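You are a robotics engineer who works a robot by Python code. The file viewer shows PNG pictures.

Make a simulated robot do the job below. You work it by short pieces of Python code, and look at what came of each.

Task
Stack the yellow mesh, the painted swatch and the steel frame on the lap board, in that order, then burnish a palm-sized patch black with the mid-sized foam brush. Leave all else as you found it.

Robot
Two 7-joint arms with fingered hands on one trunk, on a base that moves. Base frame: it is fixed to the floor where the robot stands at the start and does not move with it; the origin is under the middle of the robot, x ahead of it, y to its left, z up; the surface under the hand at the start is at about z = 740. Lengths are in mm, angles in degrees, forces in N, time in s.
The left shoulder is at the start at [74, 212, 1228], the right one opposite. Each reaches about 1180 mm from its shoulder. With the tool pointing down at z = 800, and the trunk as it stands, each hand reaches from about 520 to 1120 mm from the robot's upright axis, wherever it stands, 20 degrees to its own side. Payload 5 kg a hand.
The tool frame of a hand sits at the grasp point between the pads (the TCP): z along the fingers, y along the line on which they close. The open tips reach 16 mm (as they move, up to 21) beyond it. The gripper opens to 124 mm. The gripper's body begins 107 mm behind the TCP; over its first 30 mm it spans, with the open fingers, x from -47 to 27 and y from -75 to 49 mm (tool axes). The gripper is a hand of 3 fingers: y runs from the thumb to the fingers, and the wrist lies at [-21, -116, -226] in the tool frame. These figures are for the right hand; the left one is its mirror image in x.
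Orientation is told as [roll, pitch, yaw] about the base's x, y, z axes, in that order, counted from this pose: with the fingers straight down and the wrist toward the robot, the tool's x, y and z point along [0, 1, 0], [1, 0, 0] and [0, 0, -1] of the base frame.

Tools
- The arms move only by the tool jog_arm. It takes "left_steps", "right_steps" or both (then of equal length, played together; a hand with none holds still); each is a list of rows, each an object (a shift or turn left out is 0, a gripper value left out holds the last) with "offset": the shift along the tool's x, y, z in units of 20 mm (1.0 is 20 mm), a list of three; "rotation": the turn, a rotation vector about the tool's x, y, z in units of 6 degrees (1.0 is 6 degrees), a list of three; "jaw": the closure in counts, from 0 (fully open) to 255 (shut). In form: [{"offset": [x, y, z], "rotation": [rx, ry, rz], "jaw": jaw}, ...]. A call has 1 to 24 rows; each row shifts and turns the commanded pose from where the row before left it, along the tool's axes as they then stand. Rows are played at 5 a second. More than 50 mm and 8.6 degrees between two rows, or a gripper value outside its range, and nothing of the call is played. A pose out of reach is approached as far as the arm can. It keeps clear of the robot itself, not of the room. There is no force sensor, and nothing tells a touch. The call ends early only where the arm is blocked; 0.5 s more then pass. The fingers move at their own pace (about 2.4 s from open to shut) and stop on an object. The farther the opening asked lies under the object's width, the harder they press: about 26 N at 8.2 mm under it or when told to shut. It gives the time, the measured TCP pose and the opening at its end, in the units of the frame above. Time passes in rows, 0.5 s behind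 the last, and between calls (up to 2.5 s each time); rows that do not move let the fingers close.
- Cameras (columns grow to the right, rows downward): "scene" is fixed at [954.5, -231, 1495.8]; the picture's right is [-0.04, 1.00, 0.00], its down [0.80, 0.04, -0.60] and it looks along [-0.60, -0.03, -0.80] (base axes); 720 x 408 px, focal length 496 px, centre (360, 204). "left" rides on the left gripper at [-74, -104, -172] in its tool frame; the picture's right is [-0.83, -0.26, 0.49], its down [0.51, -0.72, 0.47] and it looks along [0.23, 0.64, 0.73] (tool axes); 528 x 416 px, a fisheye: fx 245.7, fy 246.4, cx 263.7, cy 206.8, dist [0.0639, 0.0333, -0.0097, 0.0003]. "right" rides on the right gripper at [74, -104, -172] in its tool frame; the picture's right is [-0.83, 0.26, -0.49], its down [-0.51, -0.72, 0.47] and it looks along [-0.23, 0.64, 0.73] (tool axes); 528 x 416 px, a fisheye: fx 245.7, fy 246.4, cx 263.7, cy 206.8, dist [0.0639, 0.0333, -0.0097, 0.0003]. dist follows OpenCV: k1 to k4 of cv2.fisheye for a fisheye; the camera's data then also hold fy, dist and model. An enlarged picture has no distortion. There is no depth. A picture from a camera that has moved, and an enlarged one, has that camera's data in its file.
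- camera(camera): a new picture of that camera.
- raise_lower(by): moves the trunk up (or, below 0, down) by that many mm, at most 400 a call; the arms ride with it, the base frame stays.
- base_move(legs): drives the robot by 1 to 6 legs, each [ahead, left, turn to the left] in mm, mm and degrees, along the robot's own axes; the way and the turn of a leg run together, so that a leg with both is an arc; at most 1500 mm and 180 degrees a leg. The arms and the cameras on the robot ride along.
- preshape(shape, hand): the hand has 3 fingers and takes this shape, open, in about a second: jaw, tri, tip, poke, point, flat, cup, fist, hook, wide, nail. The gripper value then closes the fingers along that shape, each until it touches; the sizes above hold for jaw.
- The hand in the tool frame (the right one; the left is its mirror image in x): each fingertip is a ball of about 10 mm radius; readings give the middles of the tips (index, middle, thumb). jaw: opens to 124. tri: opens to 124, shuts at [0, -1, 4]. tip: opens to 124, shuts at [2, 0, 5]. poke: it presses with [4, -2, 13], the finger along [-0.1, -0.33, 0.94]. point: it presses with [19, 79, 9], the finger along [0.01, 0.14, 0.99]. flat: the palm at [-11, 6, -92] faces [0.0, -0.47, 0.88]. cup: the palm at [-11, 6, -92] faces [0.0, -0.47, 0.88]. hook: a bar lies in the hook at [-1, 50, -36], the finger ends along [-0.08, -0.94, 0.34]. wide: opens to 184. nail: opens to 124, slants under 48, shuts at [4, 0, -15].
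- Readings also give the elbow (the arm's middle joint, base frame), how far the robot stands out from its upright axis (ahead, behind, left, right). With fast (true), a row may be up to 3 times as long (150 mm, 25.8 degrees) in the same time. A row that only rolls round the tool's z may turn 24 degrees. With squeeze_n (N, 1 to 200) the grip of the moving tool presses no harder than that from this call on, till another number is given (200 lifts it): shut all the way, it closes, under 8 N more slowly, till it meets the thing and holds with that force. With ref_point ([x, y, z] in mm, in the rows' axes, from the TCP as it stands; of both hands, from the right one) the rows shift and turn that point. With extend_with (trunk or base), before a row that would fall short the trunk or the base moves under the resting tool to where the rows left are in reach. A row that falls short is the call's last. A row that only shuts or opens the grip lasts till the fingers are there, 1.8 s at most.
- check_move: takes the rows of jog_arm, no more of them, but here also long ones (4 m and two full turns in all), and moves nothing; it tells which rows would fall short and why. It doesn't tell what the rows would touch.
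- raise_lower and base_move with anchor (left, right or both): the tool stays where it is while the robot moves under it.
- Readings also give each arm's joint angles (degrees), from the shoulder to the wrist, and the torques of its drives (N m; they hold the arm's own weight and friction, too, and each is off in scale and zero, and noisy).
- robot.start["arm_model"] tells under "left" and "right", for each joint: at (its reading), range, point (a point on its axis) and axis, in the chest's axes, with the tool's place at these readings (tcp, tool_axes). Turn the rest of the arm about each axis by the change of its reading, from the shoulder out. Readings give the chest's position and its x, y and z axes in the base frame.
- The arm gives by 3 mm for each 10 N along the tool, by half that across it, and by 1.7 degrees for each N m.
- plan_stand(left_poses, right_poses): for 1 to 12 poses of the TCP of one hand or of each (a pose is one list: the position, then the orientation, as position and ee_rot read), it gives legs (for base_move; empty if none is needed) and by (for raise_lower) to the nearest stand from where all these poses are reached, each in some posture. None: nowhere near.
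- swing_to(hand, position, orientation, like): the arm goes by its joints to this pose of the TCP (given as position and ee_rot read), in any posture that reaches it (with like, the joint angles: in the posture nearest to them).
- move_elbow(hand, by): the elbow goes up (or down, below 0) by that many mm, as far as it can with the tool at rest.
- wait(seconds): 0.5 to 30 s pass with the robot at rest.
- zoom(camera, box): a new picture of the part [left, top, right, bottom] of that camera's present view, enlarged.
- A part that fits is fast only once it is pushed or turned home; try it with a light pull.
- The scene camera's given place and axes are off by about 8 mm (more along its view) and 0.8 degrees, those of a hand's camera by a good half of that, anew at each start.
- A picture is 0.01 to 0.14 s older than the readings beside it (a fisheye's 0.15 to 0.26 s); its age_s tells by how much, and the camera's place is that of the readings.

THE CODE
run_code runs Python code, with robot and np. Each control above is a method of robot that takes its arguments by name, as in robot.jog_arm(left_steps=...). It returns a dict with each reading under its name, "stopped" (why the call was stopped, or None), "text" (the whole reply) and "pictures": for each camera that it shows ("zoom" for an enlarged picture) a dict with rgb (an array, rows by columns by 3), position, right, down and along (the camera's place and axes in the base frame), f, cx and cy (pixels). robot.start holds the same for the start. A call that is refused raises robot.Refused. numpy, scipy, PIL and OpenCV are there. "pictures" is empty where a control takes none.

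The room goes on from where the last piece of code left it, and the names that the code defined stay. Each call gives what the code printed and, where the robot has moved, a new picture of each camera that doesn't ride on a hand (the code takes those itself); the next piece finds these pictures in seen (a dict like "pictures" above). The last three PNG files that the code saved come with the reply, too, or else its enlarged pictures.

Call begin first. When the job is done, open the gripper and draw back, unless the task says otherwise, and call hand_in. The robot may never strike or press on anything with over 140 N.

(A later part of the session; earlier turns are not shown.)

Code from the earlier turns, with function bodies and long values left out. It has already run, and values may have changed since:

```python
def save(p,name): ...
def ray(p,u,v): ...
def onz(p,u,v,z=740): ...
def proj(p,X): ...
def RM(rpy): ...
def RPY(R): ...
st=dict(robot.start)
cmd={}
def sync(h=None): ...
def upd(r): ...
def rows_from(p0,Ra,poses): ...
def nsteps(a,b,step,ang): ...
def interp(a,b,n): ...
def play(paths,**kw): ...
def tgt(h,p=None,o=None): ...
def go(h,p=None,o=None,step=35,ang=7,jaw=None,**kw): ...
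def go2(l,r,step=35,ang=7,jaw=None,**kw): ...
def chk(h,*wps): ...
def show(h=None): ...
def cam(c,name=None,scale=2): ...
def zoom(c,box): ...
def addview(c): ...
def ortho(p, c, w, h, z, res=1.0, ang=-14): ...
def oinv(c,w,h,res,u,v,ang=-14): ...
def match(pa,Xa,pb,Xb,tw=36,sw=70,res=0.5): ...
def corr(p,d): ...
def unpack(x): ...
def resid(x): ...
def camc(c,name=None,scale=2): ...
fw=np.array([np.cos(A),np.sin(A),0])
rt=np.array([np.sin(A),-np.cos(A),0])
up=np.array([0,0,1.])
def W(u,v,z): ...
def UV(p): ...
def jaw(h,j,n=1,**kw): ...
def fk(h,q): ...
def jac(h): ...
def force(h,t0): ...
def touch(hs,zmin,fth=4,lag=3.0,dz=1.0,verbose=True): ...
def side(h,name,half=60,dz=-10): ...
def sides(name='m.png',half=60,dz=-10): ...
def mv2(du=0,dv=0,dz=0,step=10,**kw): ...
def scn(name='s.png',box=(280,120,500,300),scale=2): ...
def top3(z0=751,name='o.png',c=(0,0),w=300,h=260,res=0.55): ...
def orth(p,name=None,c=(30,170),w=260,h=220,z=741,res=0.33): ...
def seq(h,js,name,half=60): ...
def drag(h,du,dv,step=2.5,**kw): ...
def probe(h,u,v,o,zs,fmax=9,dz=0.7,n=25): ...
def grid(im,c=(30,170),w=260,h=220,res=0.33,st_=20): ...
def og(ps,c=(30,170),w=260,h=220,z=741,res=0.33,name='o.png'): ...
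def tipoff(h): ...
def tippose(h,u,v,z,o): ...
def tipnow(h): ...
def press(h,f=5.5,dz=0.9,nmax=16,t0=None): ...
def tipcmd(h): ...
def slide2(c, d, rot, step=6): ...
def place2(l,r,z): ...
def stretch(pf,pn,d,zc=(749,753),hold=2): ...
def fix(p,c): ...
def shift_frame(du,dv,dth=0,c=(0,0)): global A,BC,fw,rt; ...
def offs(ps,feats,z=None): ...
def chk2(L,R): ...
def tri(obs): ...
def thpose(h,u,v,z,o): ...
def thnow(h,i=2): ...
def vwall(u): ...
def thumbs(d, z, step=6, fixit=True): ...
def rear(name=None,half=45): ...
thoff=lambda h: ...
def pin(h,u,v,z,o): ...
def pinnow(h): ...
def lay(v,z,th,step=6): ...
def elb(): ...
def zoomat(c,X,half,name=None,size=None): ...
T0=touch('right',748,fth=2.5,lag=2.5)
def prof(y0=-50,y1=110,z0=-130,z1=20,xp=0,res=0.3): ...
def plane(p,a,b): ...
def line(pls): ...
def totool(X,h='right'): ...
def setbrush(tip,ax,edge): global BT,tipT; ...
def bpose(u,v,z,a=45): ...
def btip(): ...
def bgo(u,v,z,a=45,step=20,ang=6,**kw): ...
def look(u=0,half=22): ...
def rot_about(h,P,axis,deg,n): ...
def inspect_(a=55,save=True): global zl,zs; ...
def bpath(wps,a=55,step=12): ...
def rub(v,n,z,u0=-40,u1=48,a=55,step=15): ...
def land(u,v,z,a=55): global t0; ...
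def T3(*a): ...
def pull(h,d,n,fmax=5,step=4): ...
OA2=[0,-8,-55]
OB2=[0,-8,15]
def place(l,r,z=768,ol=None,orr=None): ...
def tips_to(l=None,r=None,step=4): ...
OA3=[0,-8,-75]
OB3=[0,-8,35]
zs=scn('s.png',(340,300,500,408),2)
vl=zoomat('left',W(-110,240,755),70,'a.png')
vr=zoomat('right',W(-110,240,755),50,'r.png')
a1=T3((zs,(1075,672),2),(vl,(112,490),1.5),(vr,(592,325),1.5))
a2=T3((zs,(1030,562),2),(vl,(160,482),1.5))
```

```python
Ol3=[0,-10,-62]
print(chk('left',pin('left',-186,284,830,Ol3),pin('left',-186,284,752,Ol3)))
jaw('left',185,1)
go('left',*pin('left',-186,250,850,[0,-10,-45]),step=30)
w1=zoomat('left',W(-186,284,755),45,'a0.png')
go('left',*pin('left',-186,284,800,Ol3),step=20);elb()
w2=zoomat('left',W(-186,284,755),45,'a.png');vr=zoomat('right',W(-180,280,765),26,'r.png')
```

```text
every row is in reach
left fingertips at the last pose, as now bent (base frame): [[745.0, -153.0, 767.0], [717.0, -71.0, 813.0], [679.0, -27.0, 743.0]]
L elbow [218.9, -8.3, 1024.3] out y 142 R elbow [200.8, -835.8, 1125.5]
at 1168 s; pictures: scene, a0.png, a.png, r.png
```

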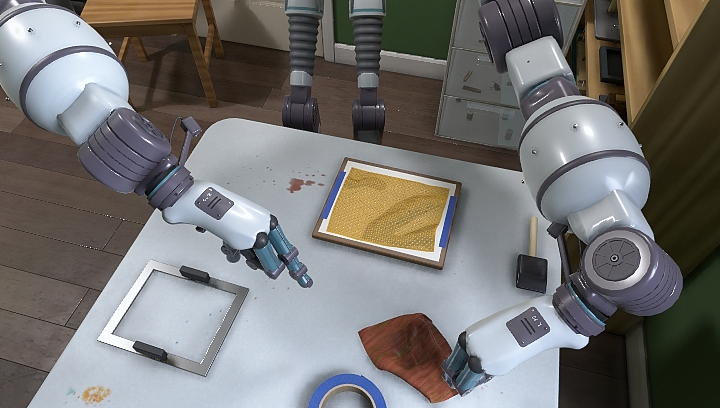

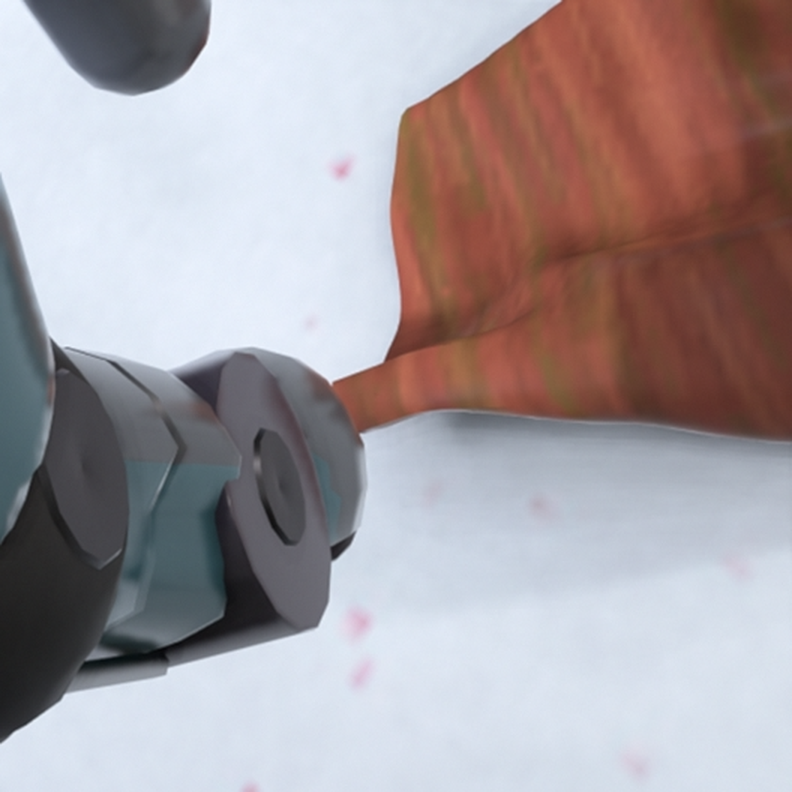

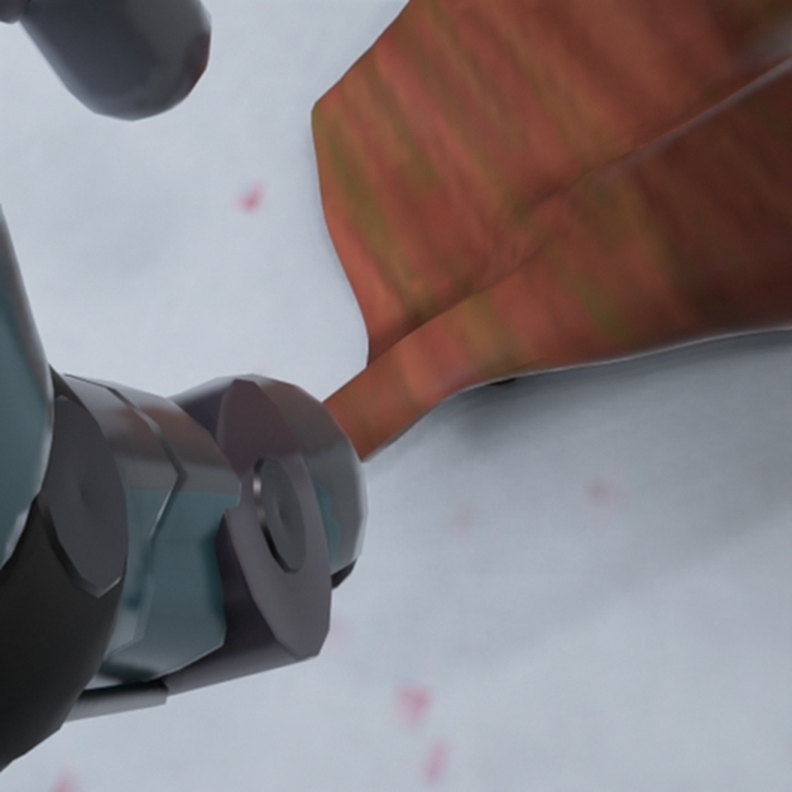

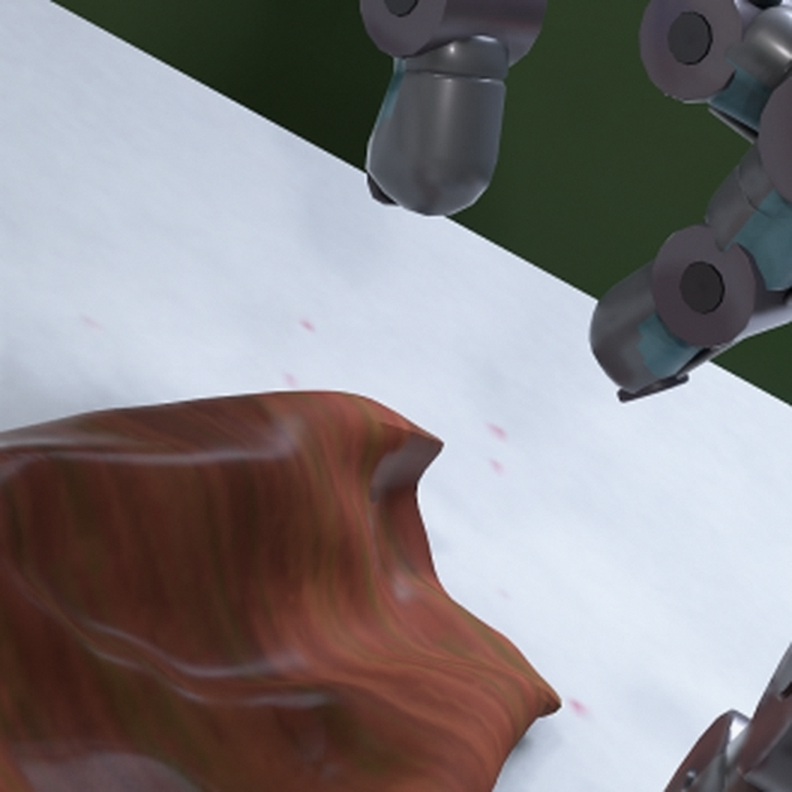

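```python
print('spot');T3((w1,(342,168),1.5),(w2,(250,198),1.5));T3((w2,(250,198),1.5),(vr,(575,707),1.5))
print('fin');f1=T3((w1,(415,382),1.5),(w2,(412,372),1.5));f2=T3((w2,(412,372),1.5),(vr,(375,405),1.5));T3((w2,(335,440),1.5),(vr,(440,442),1.5))
```

```text
spot
[-162.7  331.4  735.5] [0.2, 0.2]
[-162.2  334.1  734.9] [1.9, 1.9]
fin
[-185.1  281.4  752.7] [0.4, 0.4]
[-186.3  279.2  757.9] [0.7, 0.7]
[-194.9  293.8  751.3] [3.6, 3.6]
at 1168 s; pictures: none, as the robot has not moved
```

```python
Ol3=[0,-3,-62]
jaw('left',195,1)
go('left',*pin('left',-184,279,762,Ol3),step=10)
touch('left',pin('left',-184,279,753,Ol3)[0][2],fth=2.5,lag=2.2,dz=2)
print(pinnow('left'))
a=zoomat('right',W(-180,280,760),26,'r0.png')
for j in (220,238,255): jaw('left',j,2,squeeze_n=12);print(j,st['left_width'])
go('left',cmd['left'][0]+35*up,step=8)
vr=zoomat('right',W(-150,270,775),45,'r.png');w2=zoomat('left',W(-176,275,785),65,'a.png');print(st['left_width'])
```

```text
left cmd 766.0 z 765.5 lag 0.1 f [-1.   0.5  0. ] w 28.6 |
 left cmd 764.0 z 764.8 lag 1.4 f [-1.   0.5  0.1] w 28.6 |
 left cmd 762.0 z 761.7 lag 0.3 f [-0.9  0.6 -0.1] w 28.6 |
 left cmd 760.0 z 759.2 lag -0.2 f [-0.7  0.7 -0.2] w 28.6 |
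[-187.2  279.6  753.2]
220 15.6
238 8.2
255 6.6
6.9
at 1182 s; pictures: scene, r0.png, r.png, a.png
```

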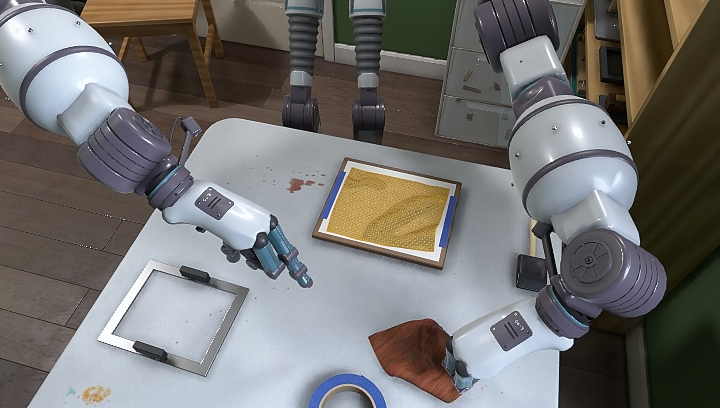

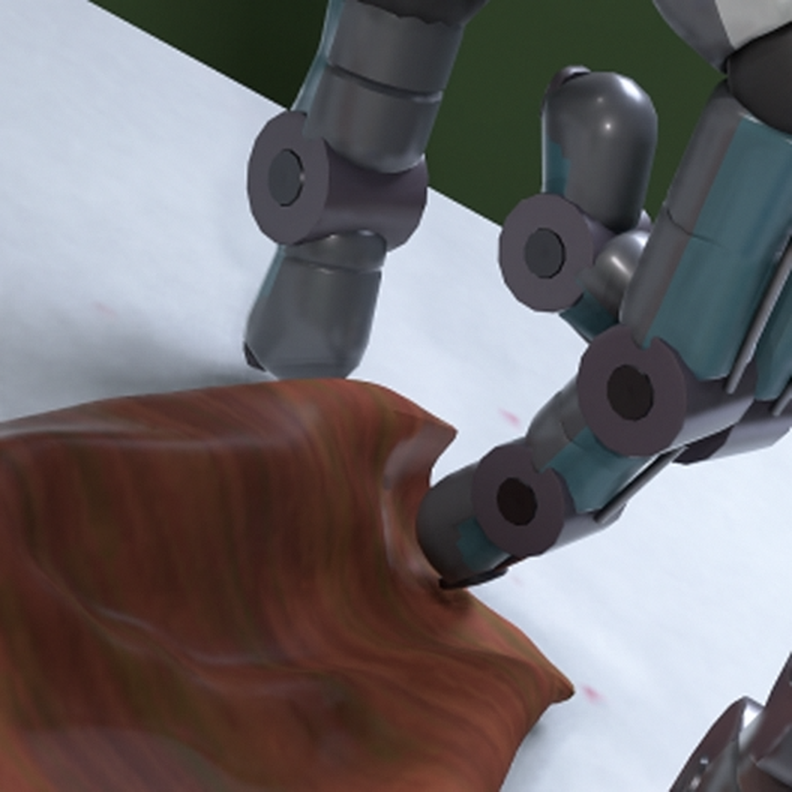

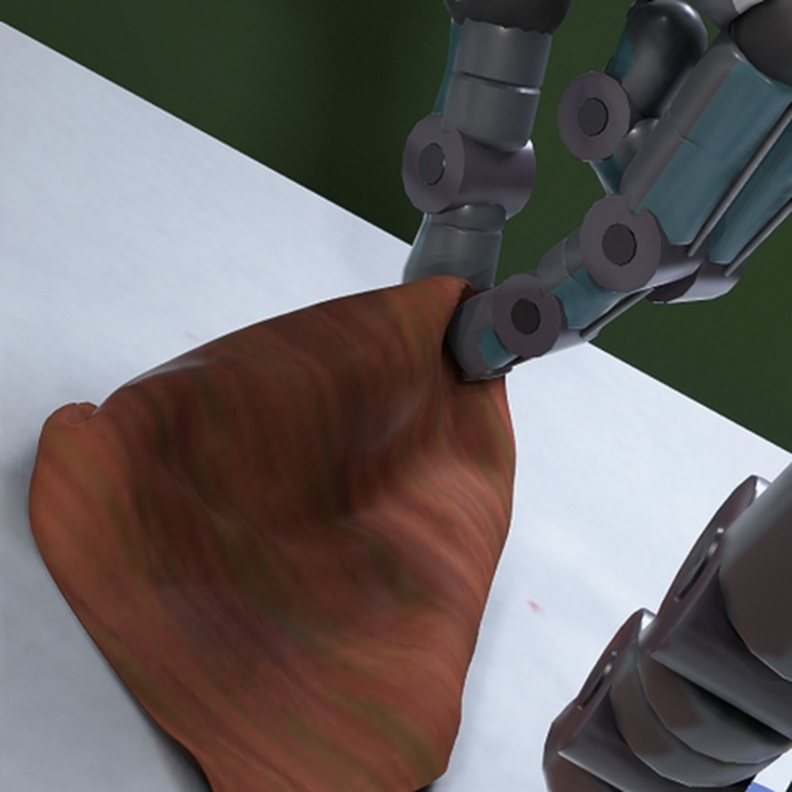

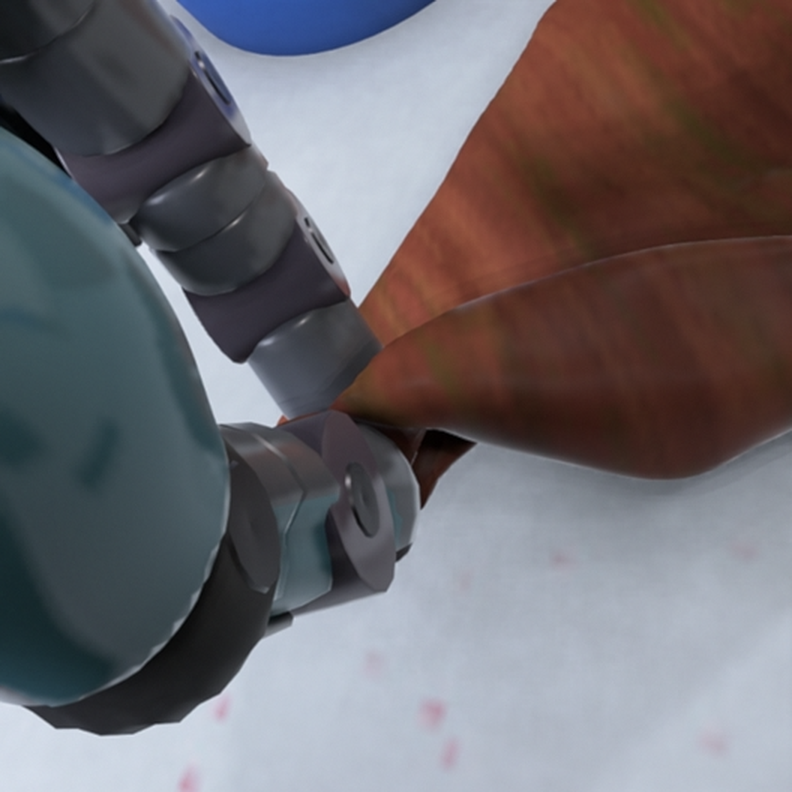

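```python
go2(pin('left',-130,220,900,[0,-5,-55]),(W(230,150,880),[0,-10,45]),step=18)
go2(pin('left',0,130,1030,[0,-10,-50]),(W(250,110,880),[25,-10,20]),step=20);elb()
upd(robot.wait(seconds=1))
pr=camc('right','r.png');zs=cam('scene','s.png',2);pl=camc('left','l.png')
```

```text
L elbow [141.5, 34.3, 937.1] out y 117 R elbow [71.9, -973.9, 1153.3]
at 1192 s; pictures: scene, r.png, s.png, l.png
```

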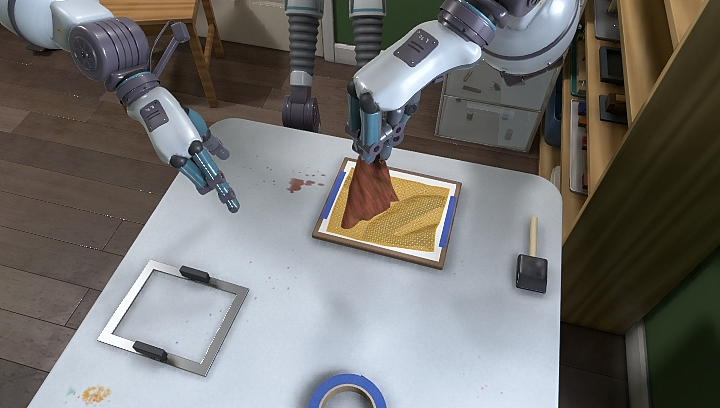

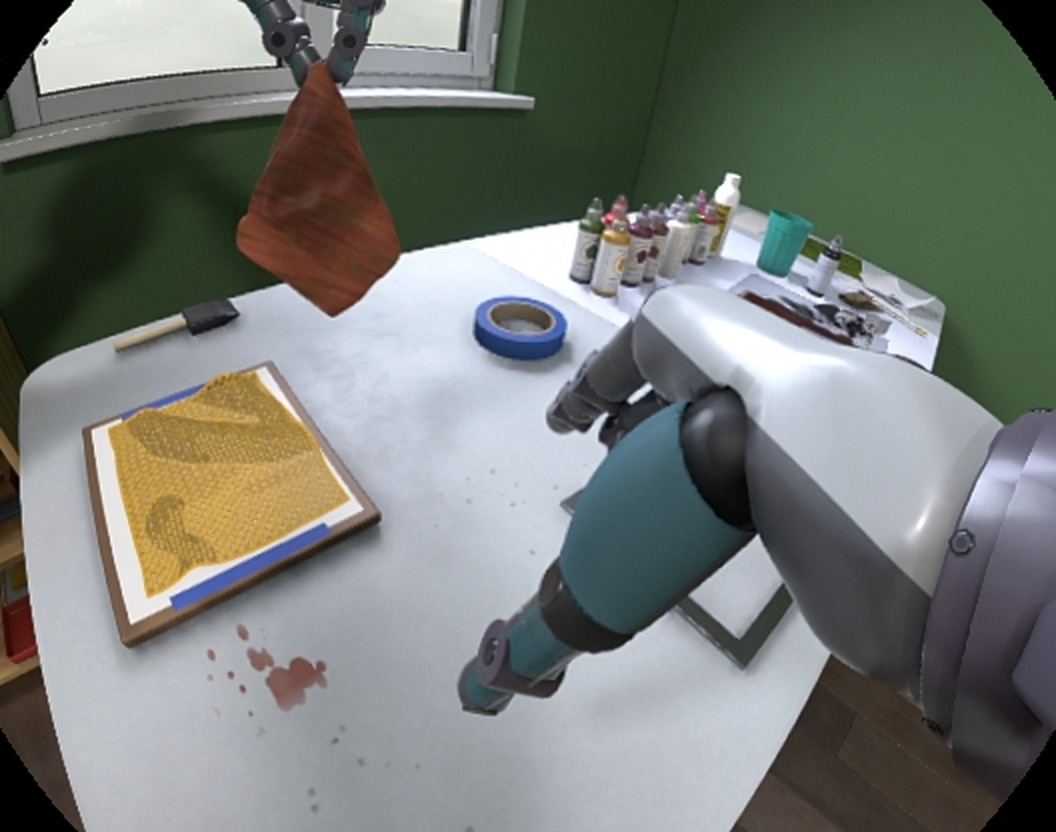

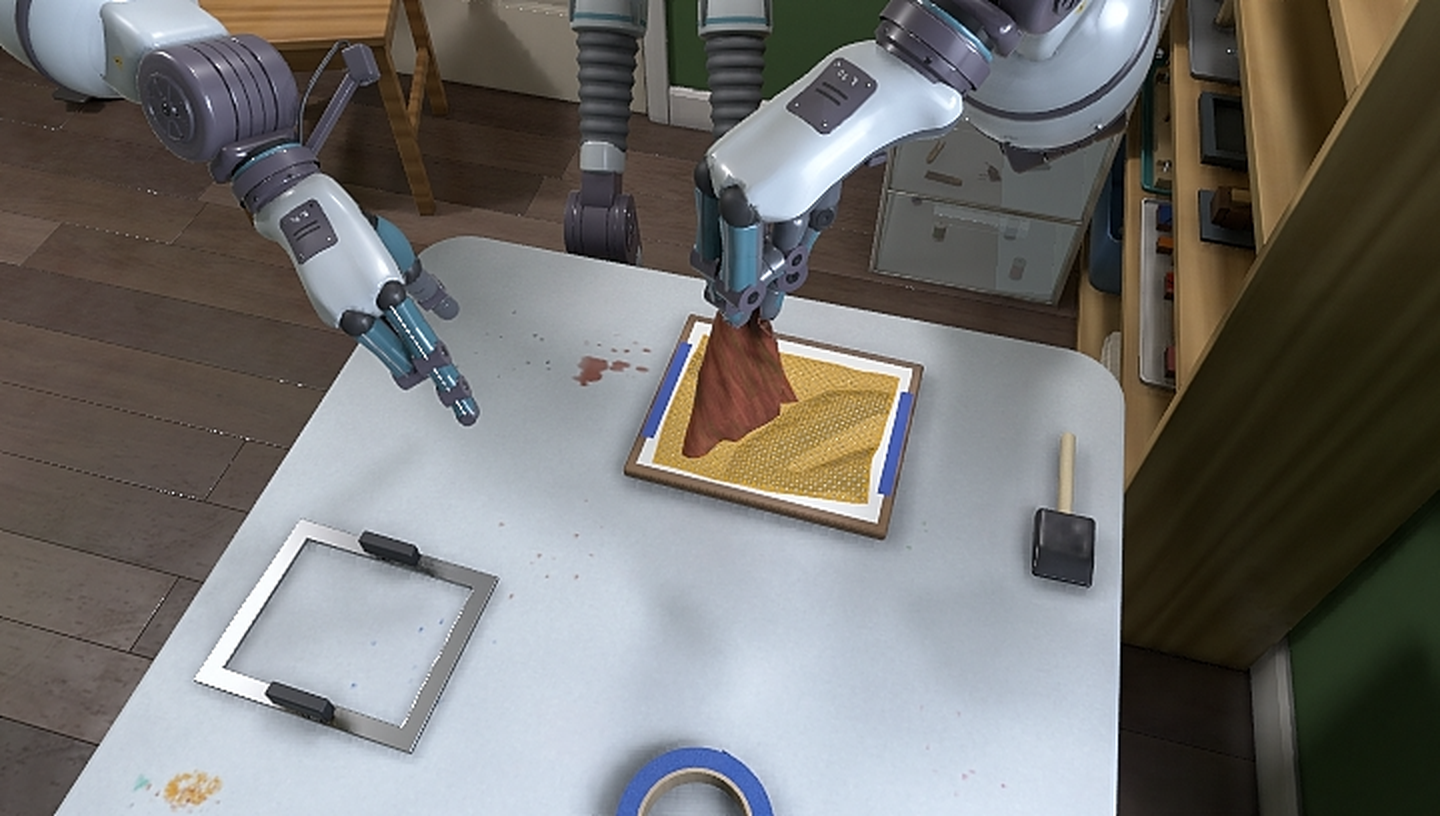

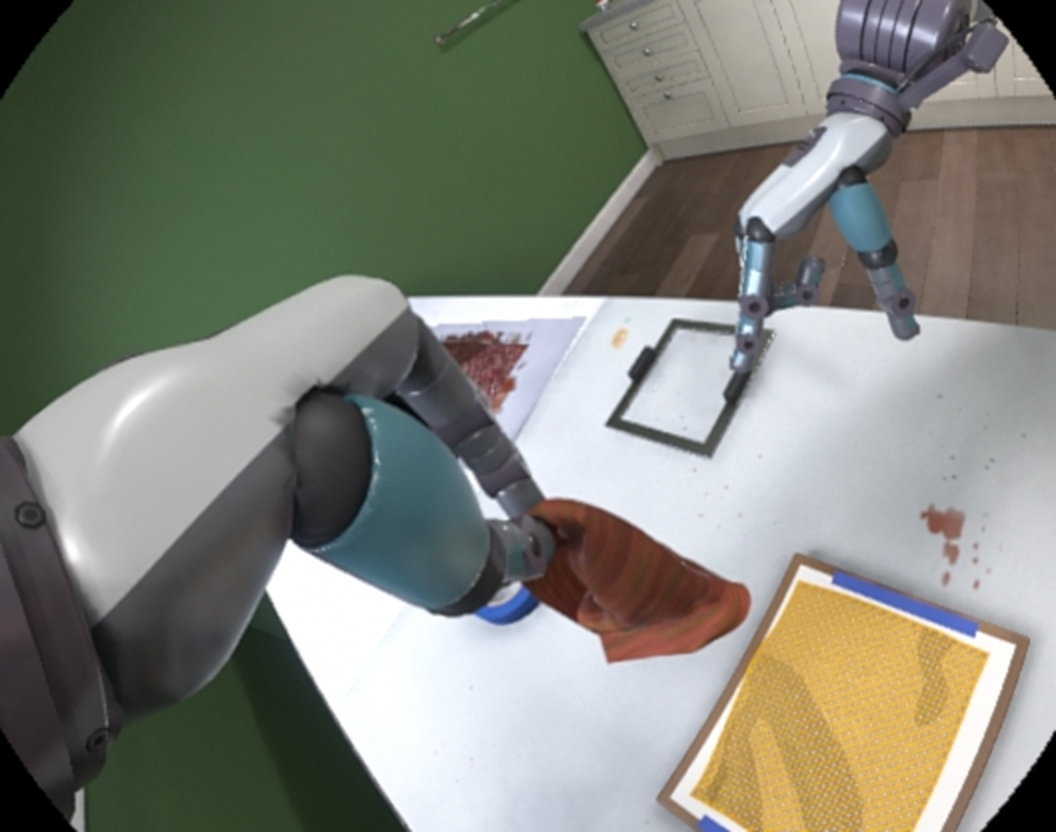

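```python
vr=zoomat('right',W(10,120,900),65,'r.png');zs=scn('s.png',(310,150,440,240),2);vl=zoomat('left',W(0,120,900),65,'a.png')
```

```text
at 1196 s; pictures: r.png, s.png, a.png
```

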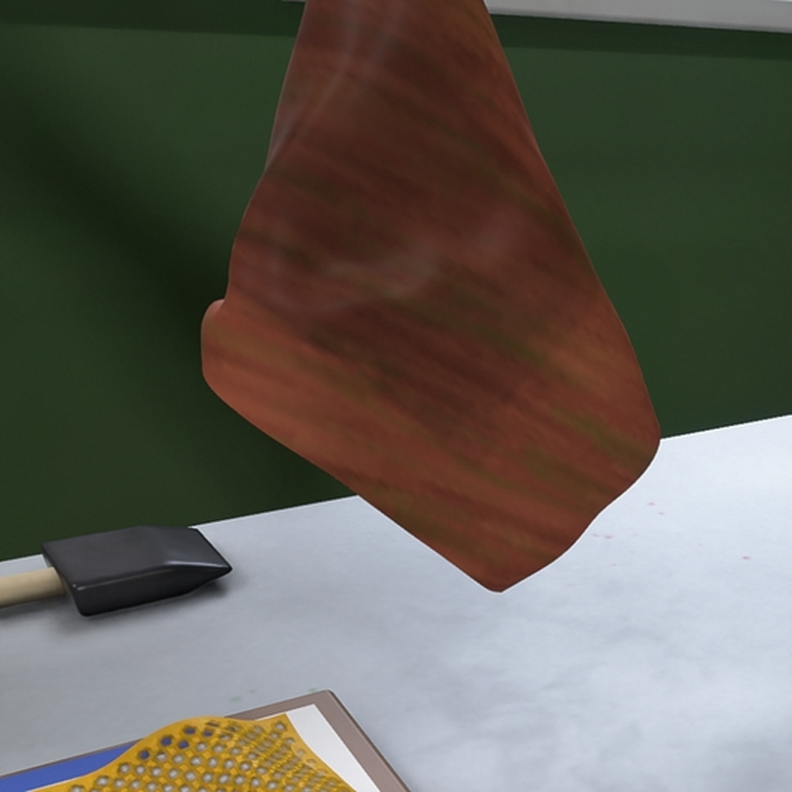

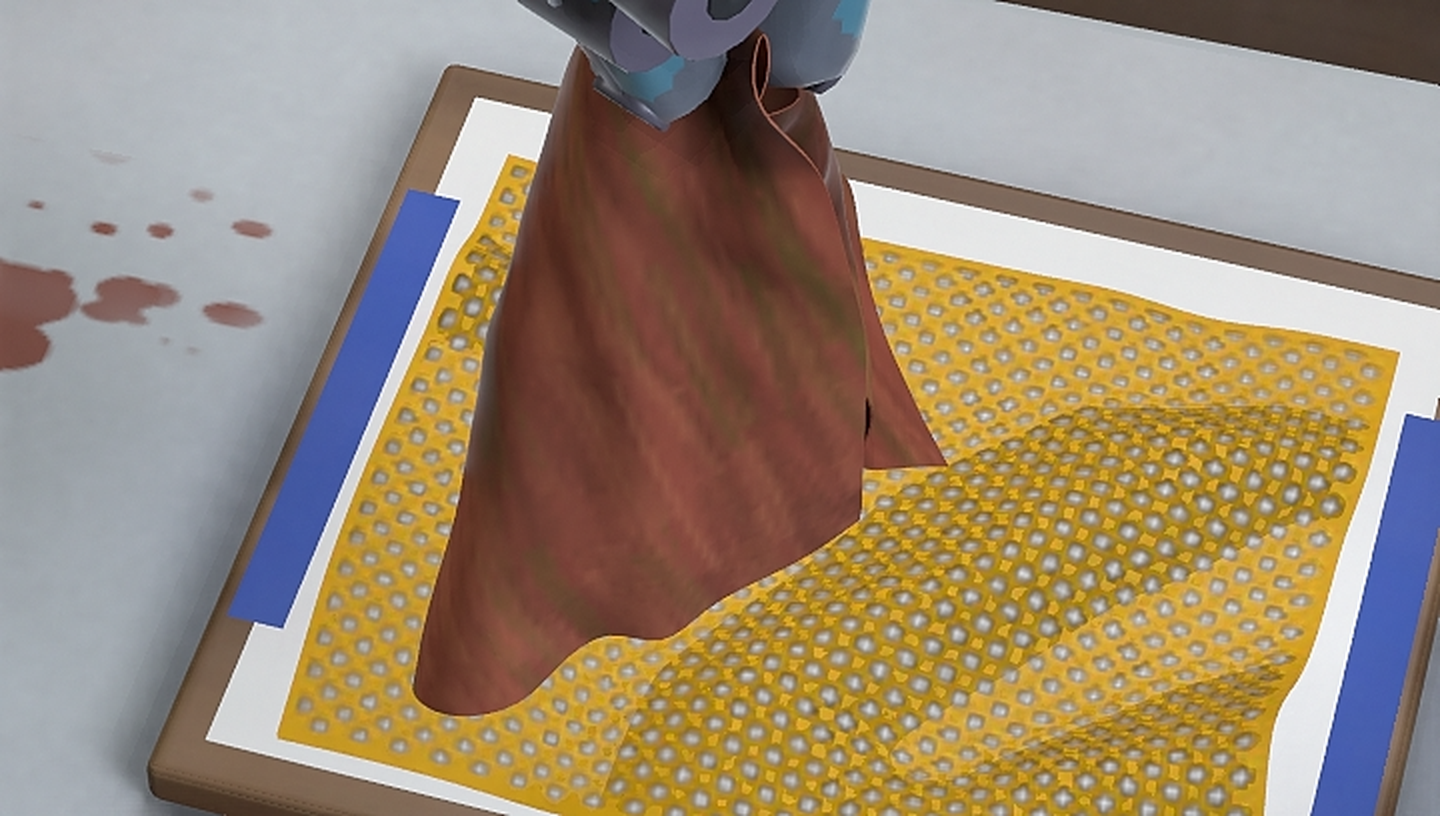

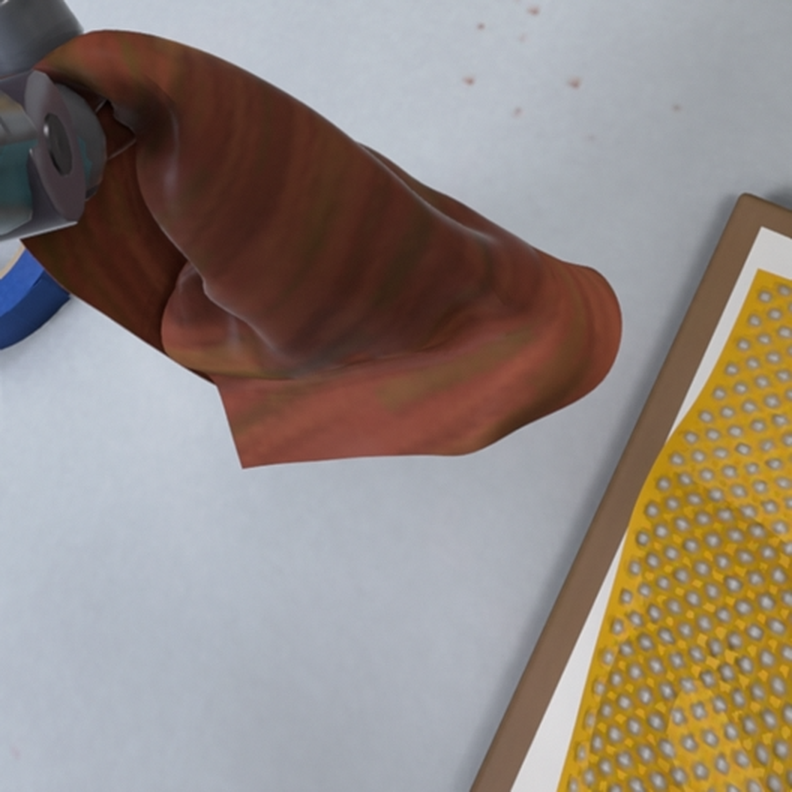

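```python
print('NL');cNL=T3((zs,(947,464),2),(vl,(243,467),1.5))
print('NR cands')
for q in [(665,638),(860,515),(600,636),(470,715)]: T3((zs,q,2),(vr,(500,591),1.5))
print('far fold');T3((zs,(440,710),2),(vr,(660,440),1.5))
print('near fold');T3((vl,(620,330),1.5),(vr,(204,370),1.5))
print(pinnow('left'))
```

```text
NL
[-38.2 115.5 923.8] [1.3, 1.3]
NR cands
[  9.6 121.1 857.6] [5.9, 5.9]
[ -7.5 109.9 862.7] [25.4, 25.4]
[ 18.2 121.4 859.9] [2.0, 2.0]
[ 29.7 129.3 858. ] [10.8, 10.8]
far fold
[ 29.4 172.2 903.9] [1.6, 1.6]
near fold
[ 25.1  59.3 935.9] [0.7, 0.7]
[  -2.3  130.9 1029.4]
at 1196 s; pictures: none, as the robot has not moved
```

```python
OR4=[68,0,-22]
print(chk2([pin('left',0,130,1040,[0,-10,25])]*2,[pin('right',130,140,890,OR4),pin('right',15,145,880,OR4)]))
go2(pin('left',0,130,1040,[0,-10,25]),pin('right',170,130,890,OR4),step=20,ang=5)
jaw('right',160,3);upd(robot.wait(seconds=1.5));show();elb()
vr=zoomat('right',W(10,135,900),70,'r.png');zs=scn('s.png',(310,150,460,260),2);vl=zoomat('left',W(0,130,900),70,'a.png')
```

```text
every row is in reach
left fingertips at the last pose, as now bent (base frame): [[528.0, -235.0, 1044.0], [499.0, -231.0, 1115.0], [509.0, -239.0, 1041.0]]
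right fingertips at the last pose, as now bent (base frame): [[590.0, -282.0, 879.0], [502.0, -314.0, 889.0], [460.0, -232.0, 880.0]]
left pos [517.6, -235.7, 1044.7] rot [0.2, -9.9, 24.6] cmd [ 516.7 -237.5 1045.9] [ -0. -10.  25.] w 5.6 
   q [71.8, 9.4, -24.2, 112.2, -8.6, -115.0, 38.0] elb [160.0, -87.9, 907.5] tips [[-4.3, 8.3, 3.9], [11.5, -3.3, -71.1], [1.6, -10.1, 3.6]]
right pos [475.4, -408.7, 890.0] rot [68.2, -0.2, -22.2] cmd [ 474.4 -407.2  892.2] [ 68.   0. -22.] w 45.5 
   q [55.4, 45.9, -48.8, 116.5, 5.7, -33.8, 123.2] elb [-0.3, -902.7, 924.3] tips [[1.3, 32.9, 4.8], [-12.9, -4.6, -56.7], [-0.3, -34.0, 3.6]]
L elbow [160.0, -87.9, 907.5] out y -16 R elbow [-0.3, -902.7, 924.3]
at 1209 s; pictures: scene, r.png, s.png, a.png
```

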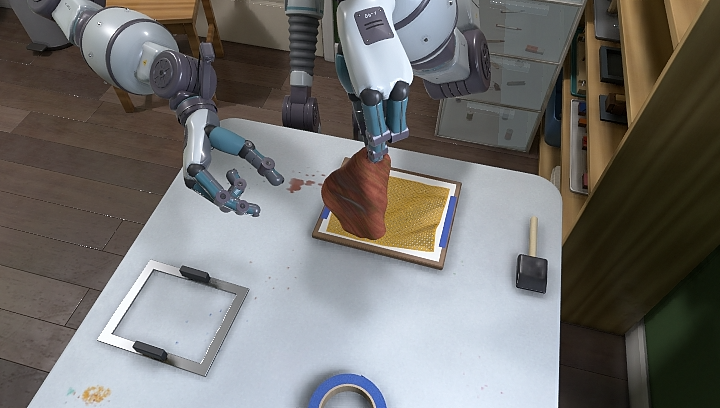

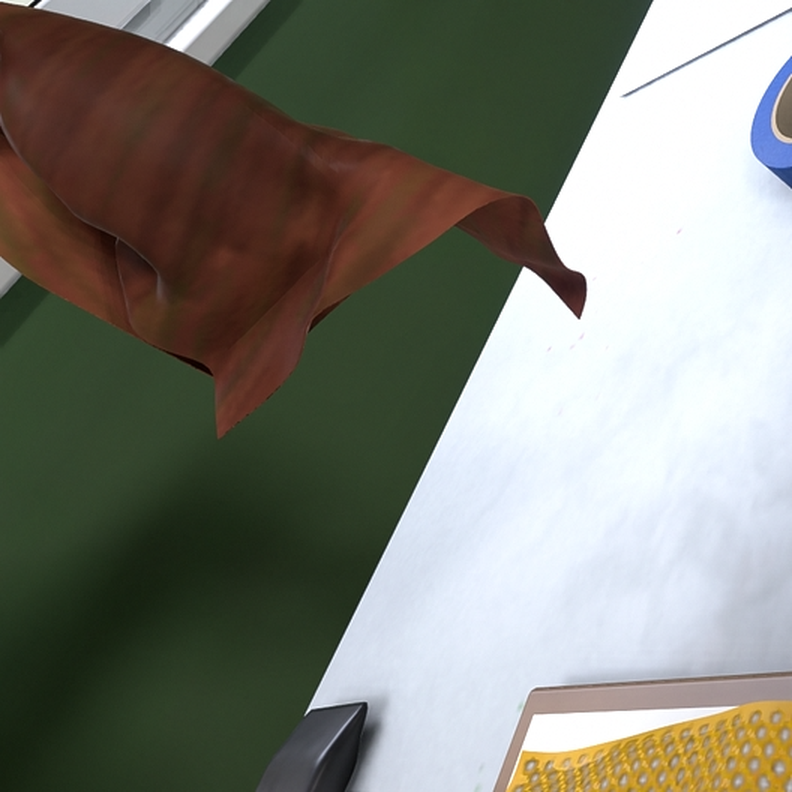

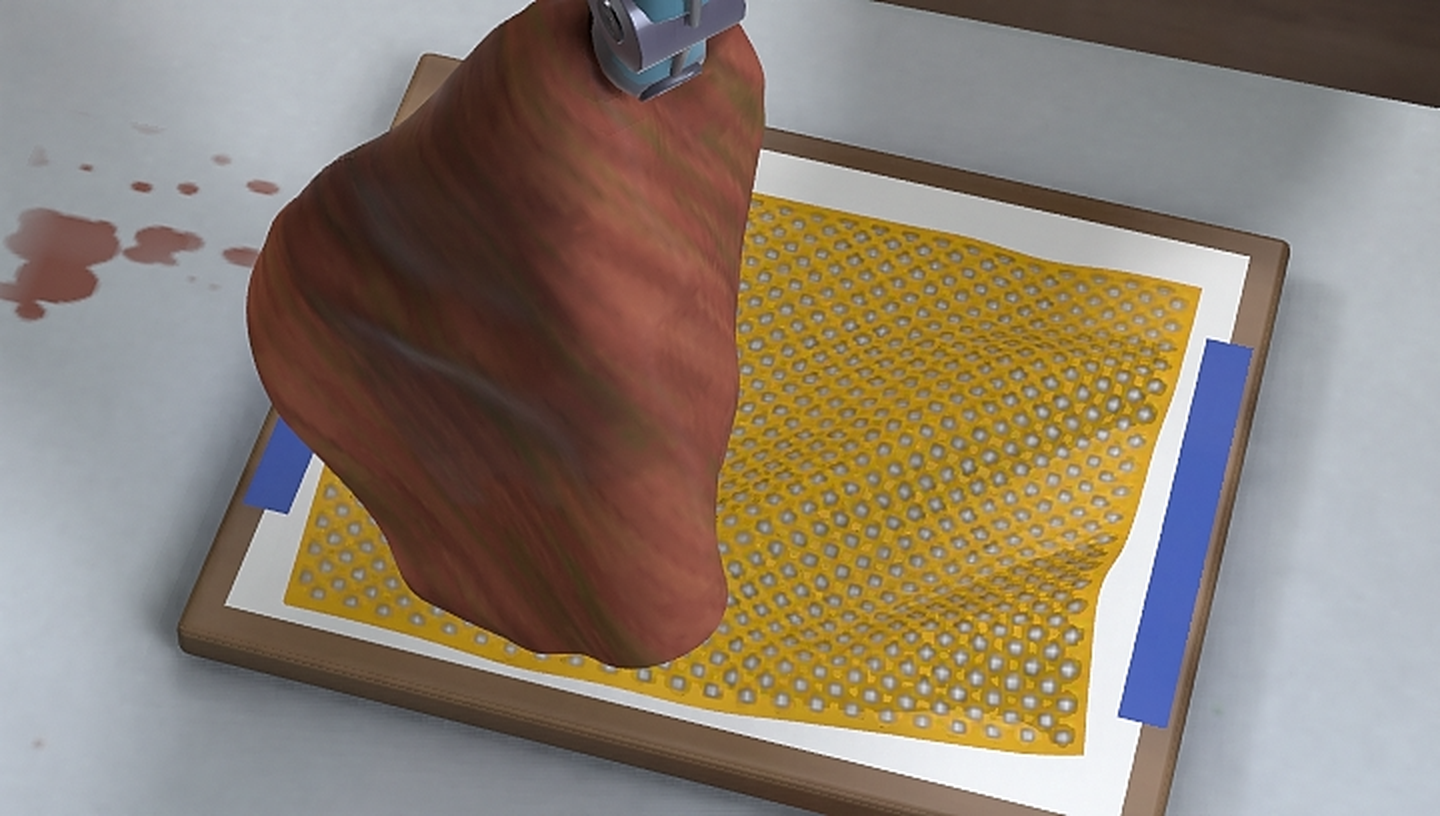

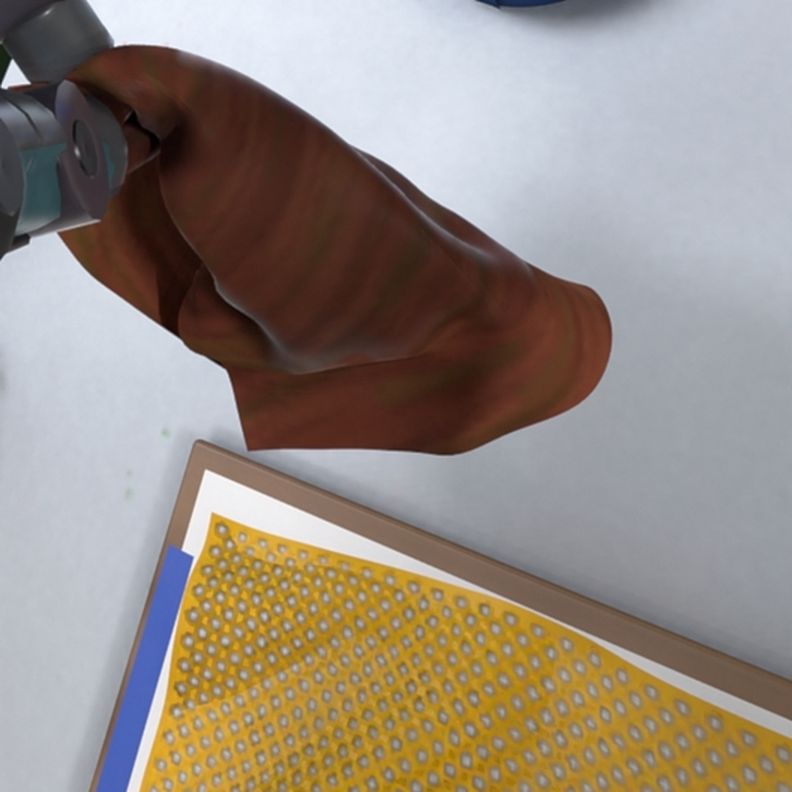

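```python
vr1=vr
go('right',*pin('right',110,200,860,[60,0,0]),step=25)
vr2=zoomat('right',W(10,140,890),65,'r.png')
go('right',*pin('right',90,110,850,[68,-15,-40]),step=25)
vr3=zoomat('right',W(10,140,890),65,'a.png');show('right')
```

```text
right pos [473.1, -323.1, 850.6] rot [68.2, -15.0, -39.9] cmd [ 472.4 -323.4  852.2] [ 68. -15. -40.] w 45.5 
   q [37.9, 17.8, -38.8, 112.6, -36.7, -44.0, 118.9] elb [-80.7, -701.8, 776.5] tips [[1.3, 32.9, 4.8], [-12.9, -4.6, -56.7], [-0.3, -34.0, 3.6]]
at 1216 s; pictures: scene, r.png, a.png
```

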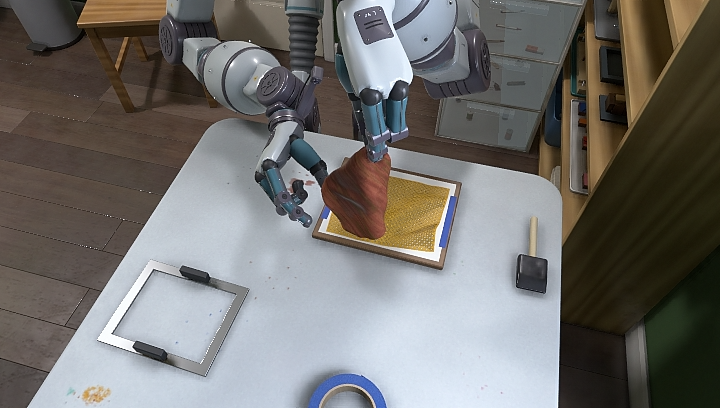

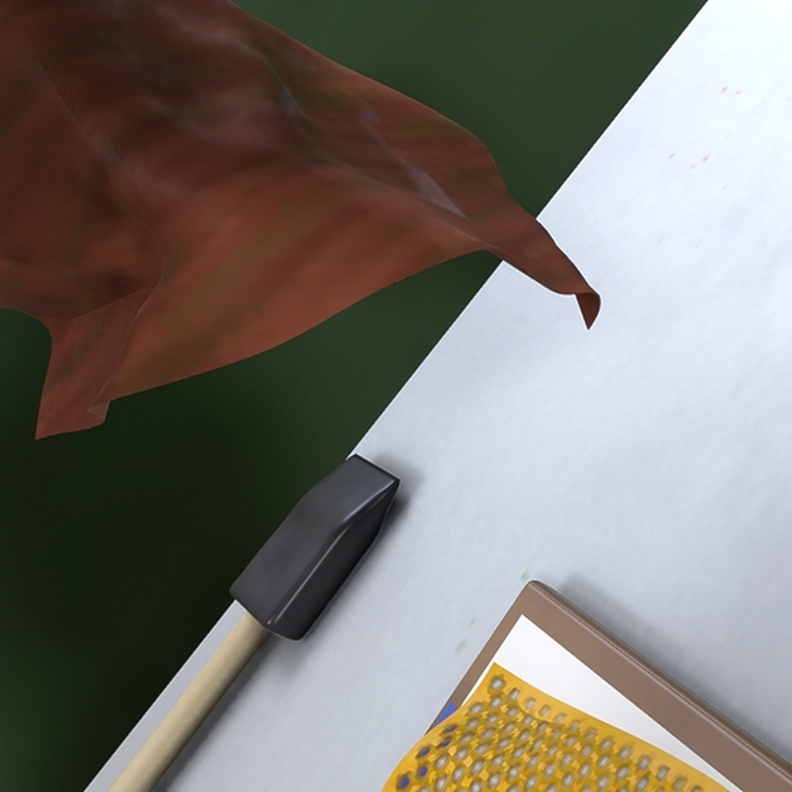

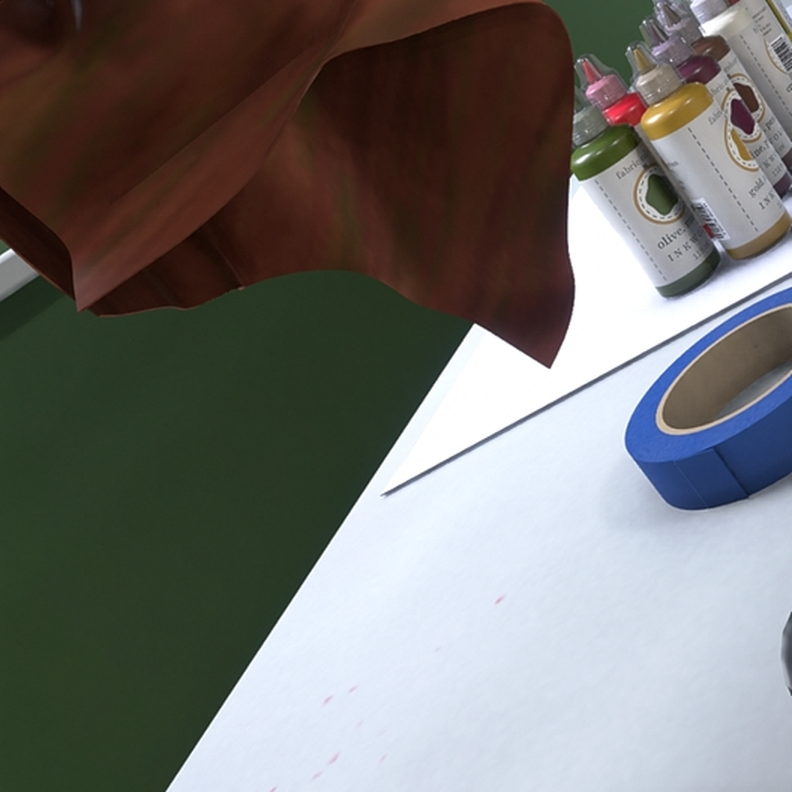

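```python
cNR=T3((vr1,(580,318),1.5),(vr2,(589,329),1.5),(vr3,(551,368),1.5))
b1=T3((vr1,(530,200),1.5),(vr2,(490,250),1.5),(vr3,(560,15),1.5))
b2=T3((vr1,(565,268),1.5),(vr2,(578,294),1.5),(vr3,(573,280),1.5))
cNL=T3((vr1,(219,437),1.5),(vr2,(36,438),1.5),(vr3,(78,310),1.5))
go('right',*pin('right',100,145,880,OR4),step=20);show('right')
```

```text
[ 20.1 154.5 873.8] [0.9, 1.0, 0.8]
[ 70.  147.7 930.4] [4.1, 3.9, 5.8]
[ 33.8 157.4 889.6] [2.6, 1.1, 1.5]
[  1.1  91.3 938.5] [0.8, 1.0, 1.1]
right pos [506.7, -345.1, 879.8] rot [68.0, -0.1, -22.1] cmd [ 505.9 -342.9  882.2] [ 68.   0. -22.] w 45.5 
   q [54.4, 33.8, -44.9, 110.6, 7.8, -37.0, 112.3] elb [18.9, -819.7, 866.7] tips [[1.3, 32.9, 4.8], [-12.9, -4.6, -56.7], [-0.3, -34.0, 3.6]]
at 1221 s; pictures: scene
```

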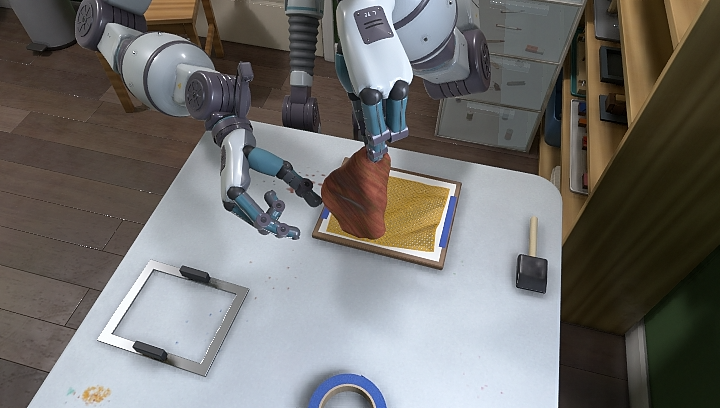

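```python
OR4=[70,0,-16]
jaw('right',178,1)
go('right',*pin('right',60,157,878,OR4),step=15)
go('right',*pin('right',20,157,888,OR4),step=8)
print(pinnow('right'))
vr=zoomat('right',W(20,157,892),55,'r.png');zs=scn('s.png',(310,190,400,260),1.5)
```

```text
[ 22.1 158.6 885.6]
at 1228 s; pictures: scene, r.png, s.png
```

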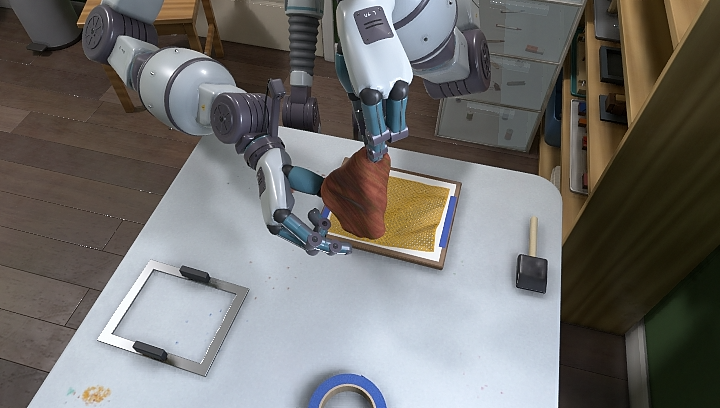

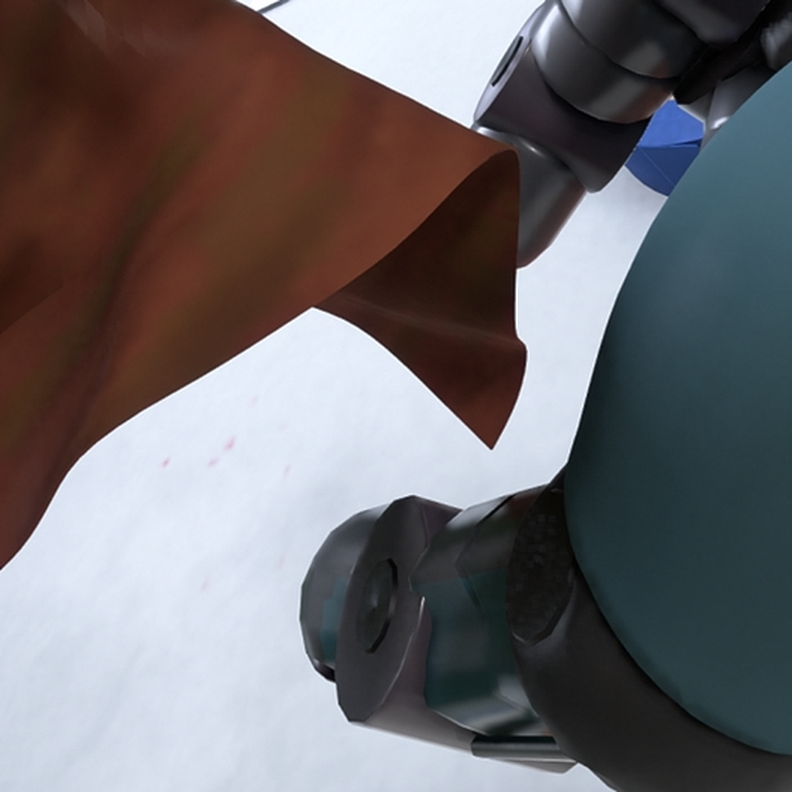

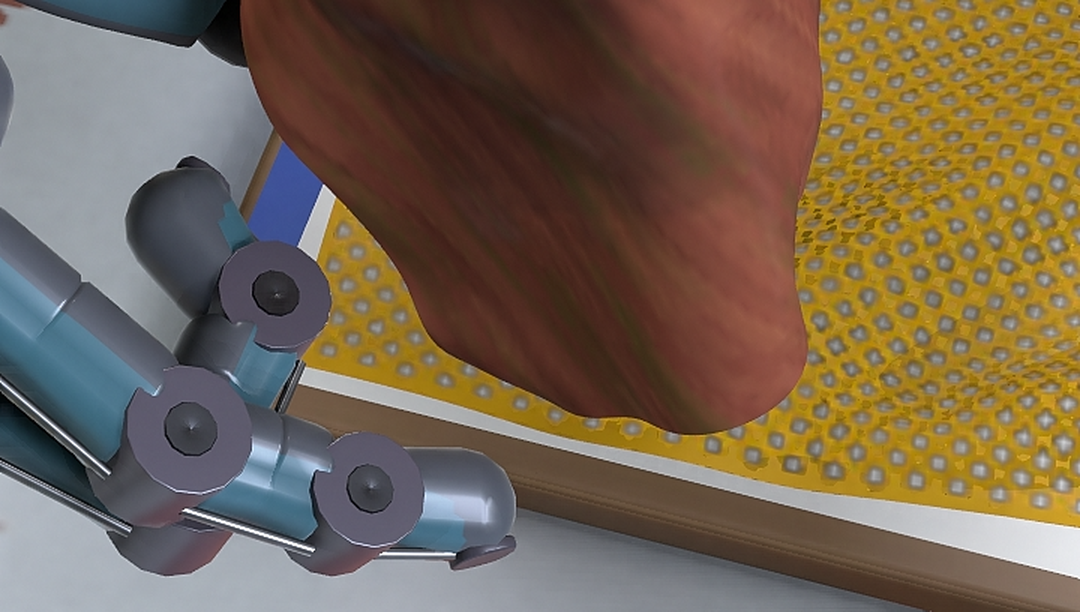

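```python
X,r_=tri([(vr,492/1.5,448/1.5),(vr2,589/1.5,329/1.5),(vr3,551/1.5,368/1.5)]);print(UV(X),totool(X),r_)
go('right',*pin('right',19,158,891,OR4),step=4)
for j in (205,230,255): jaw('right',j,2,squeeze_n=14);print(j,st['right_width'])
vr=zoomat('right',W(20,157,892),55,'r.png');zs=scn('s.png',(310,190,400,260),1.5)
```

```text
[ 20.9 155.5 873.9] [-10.7  -3.2  11. ] [1.4, 0.7, 1.3]
205 23.6
230 14.9
255 0.3
at 1236 s; pictures: scene, r.png, s.png
```

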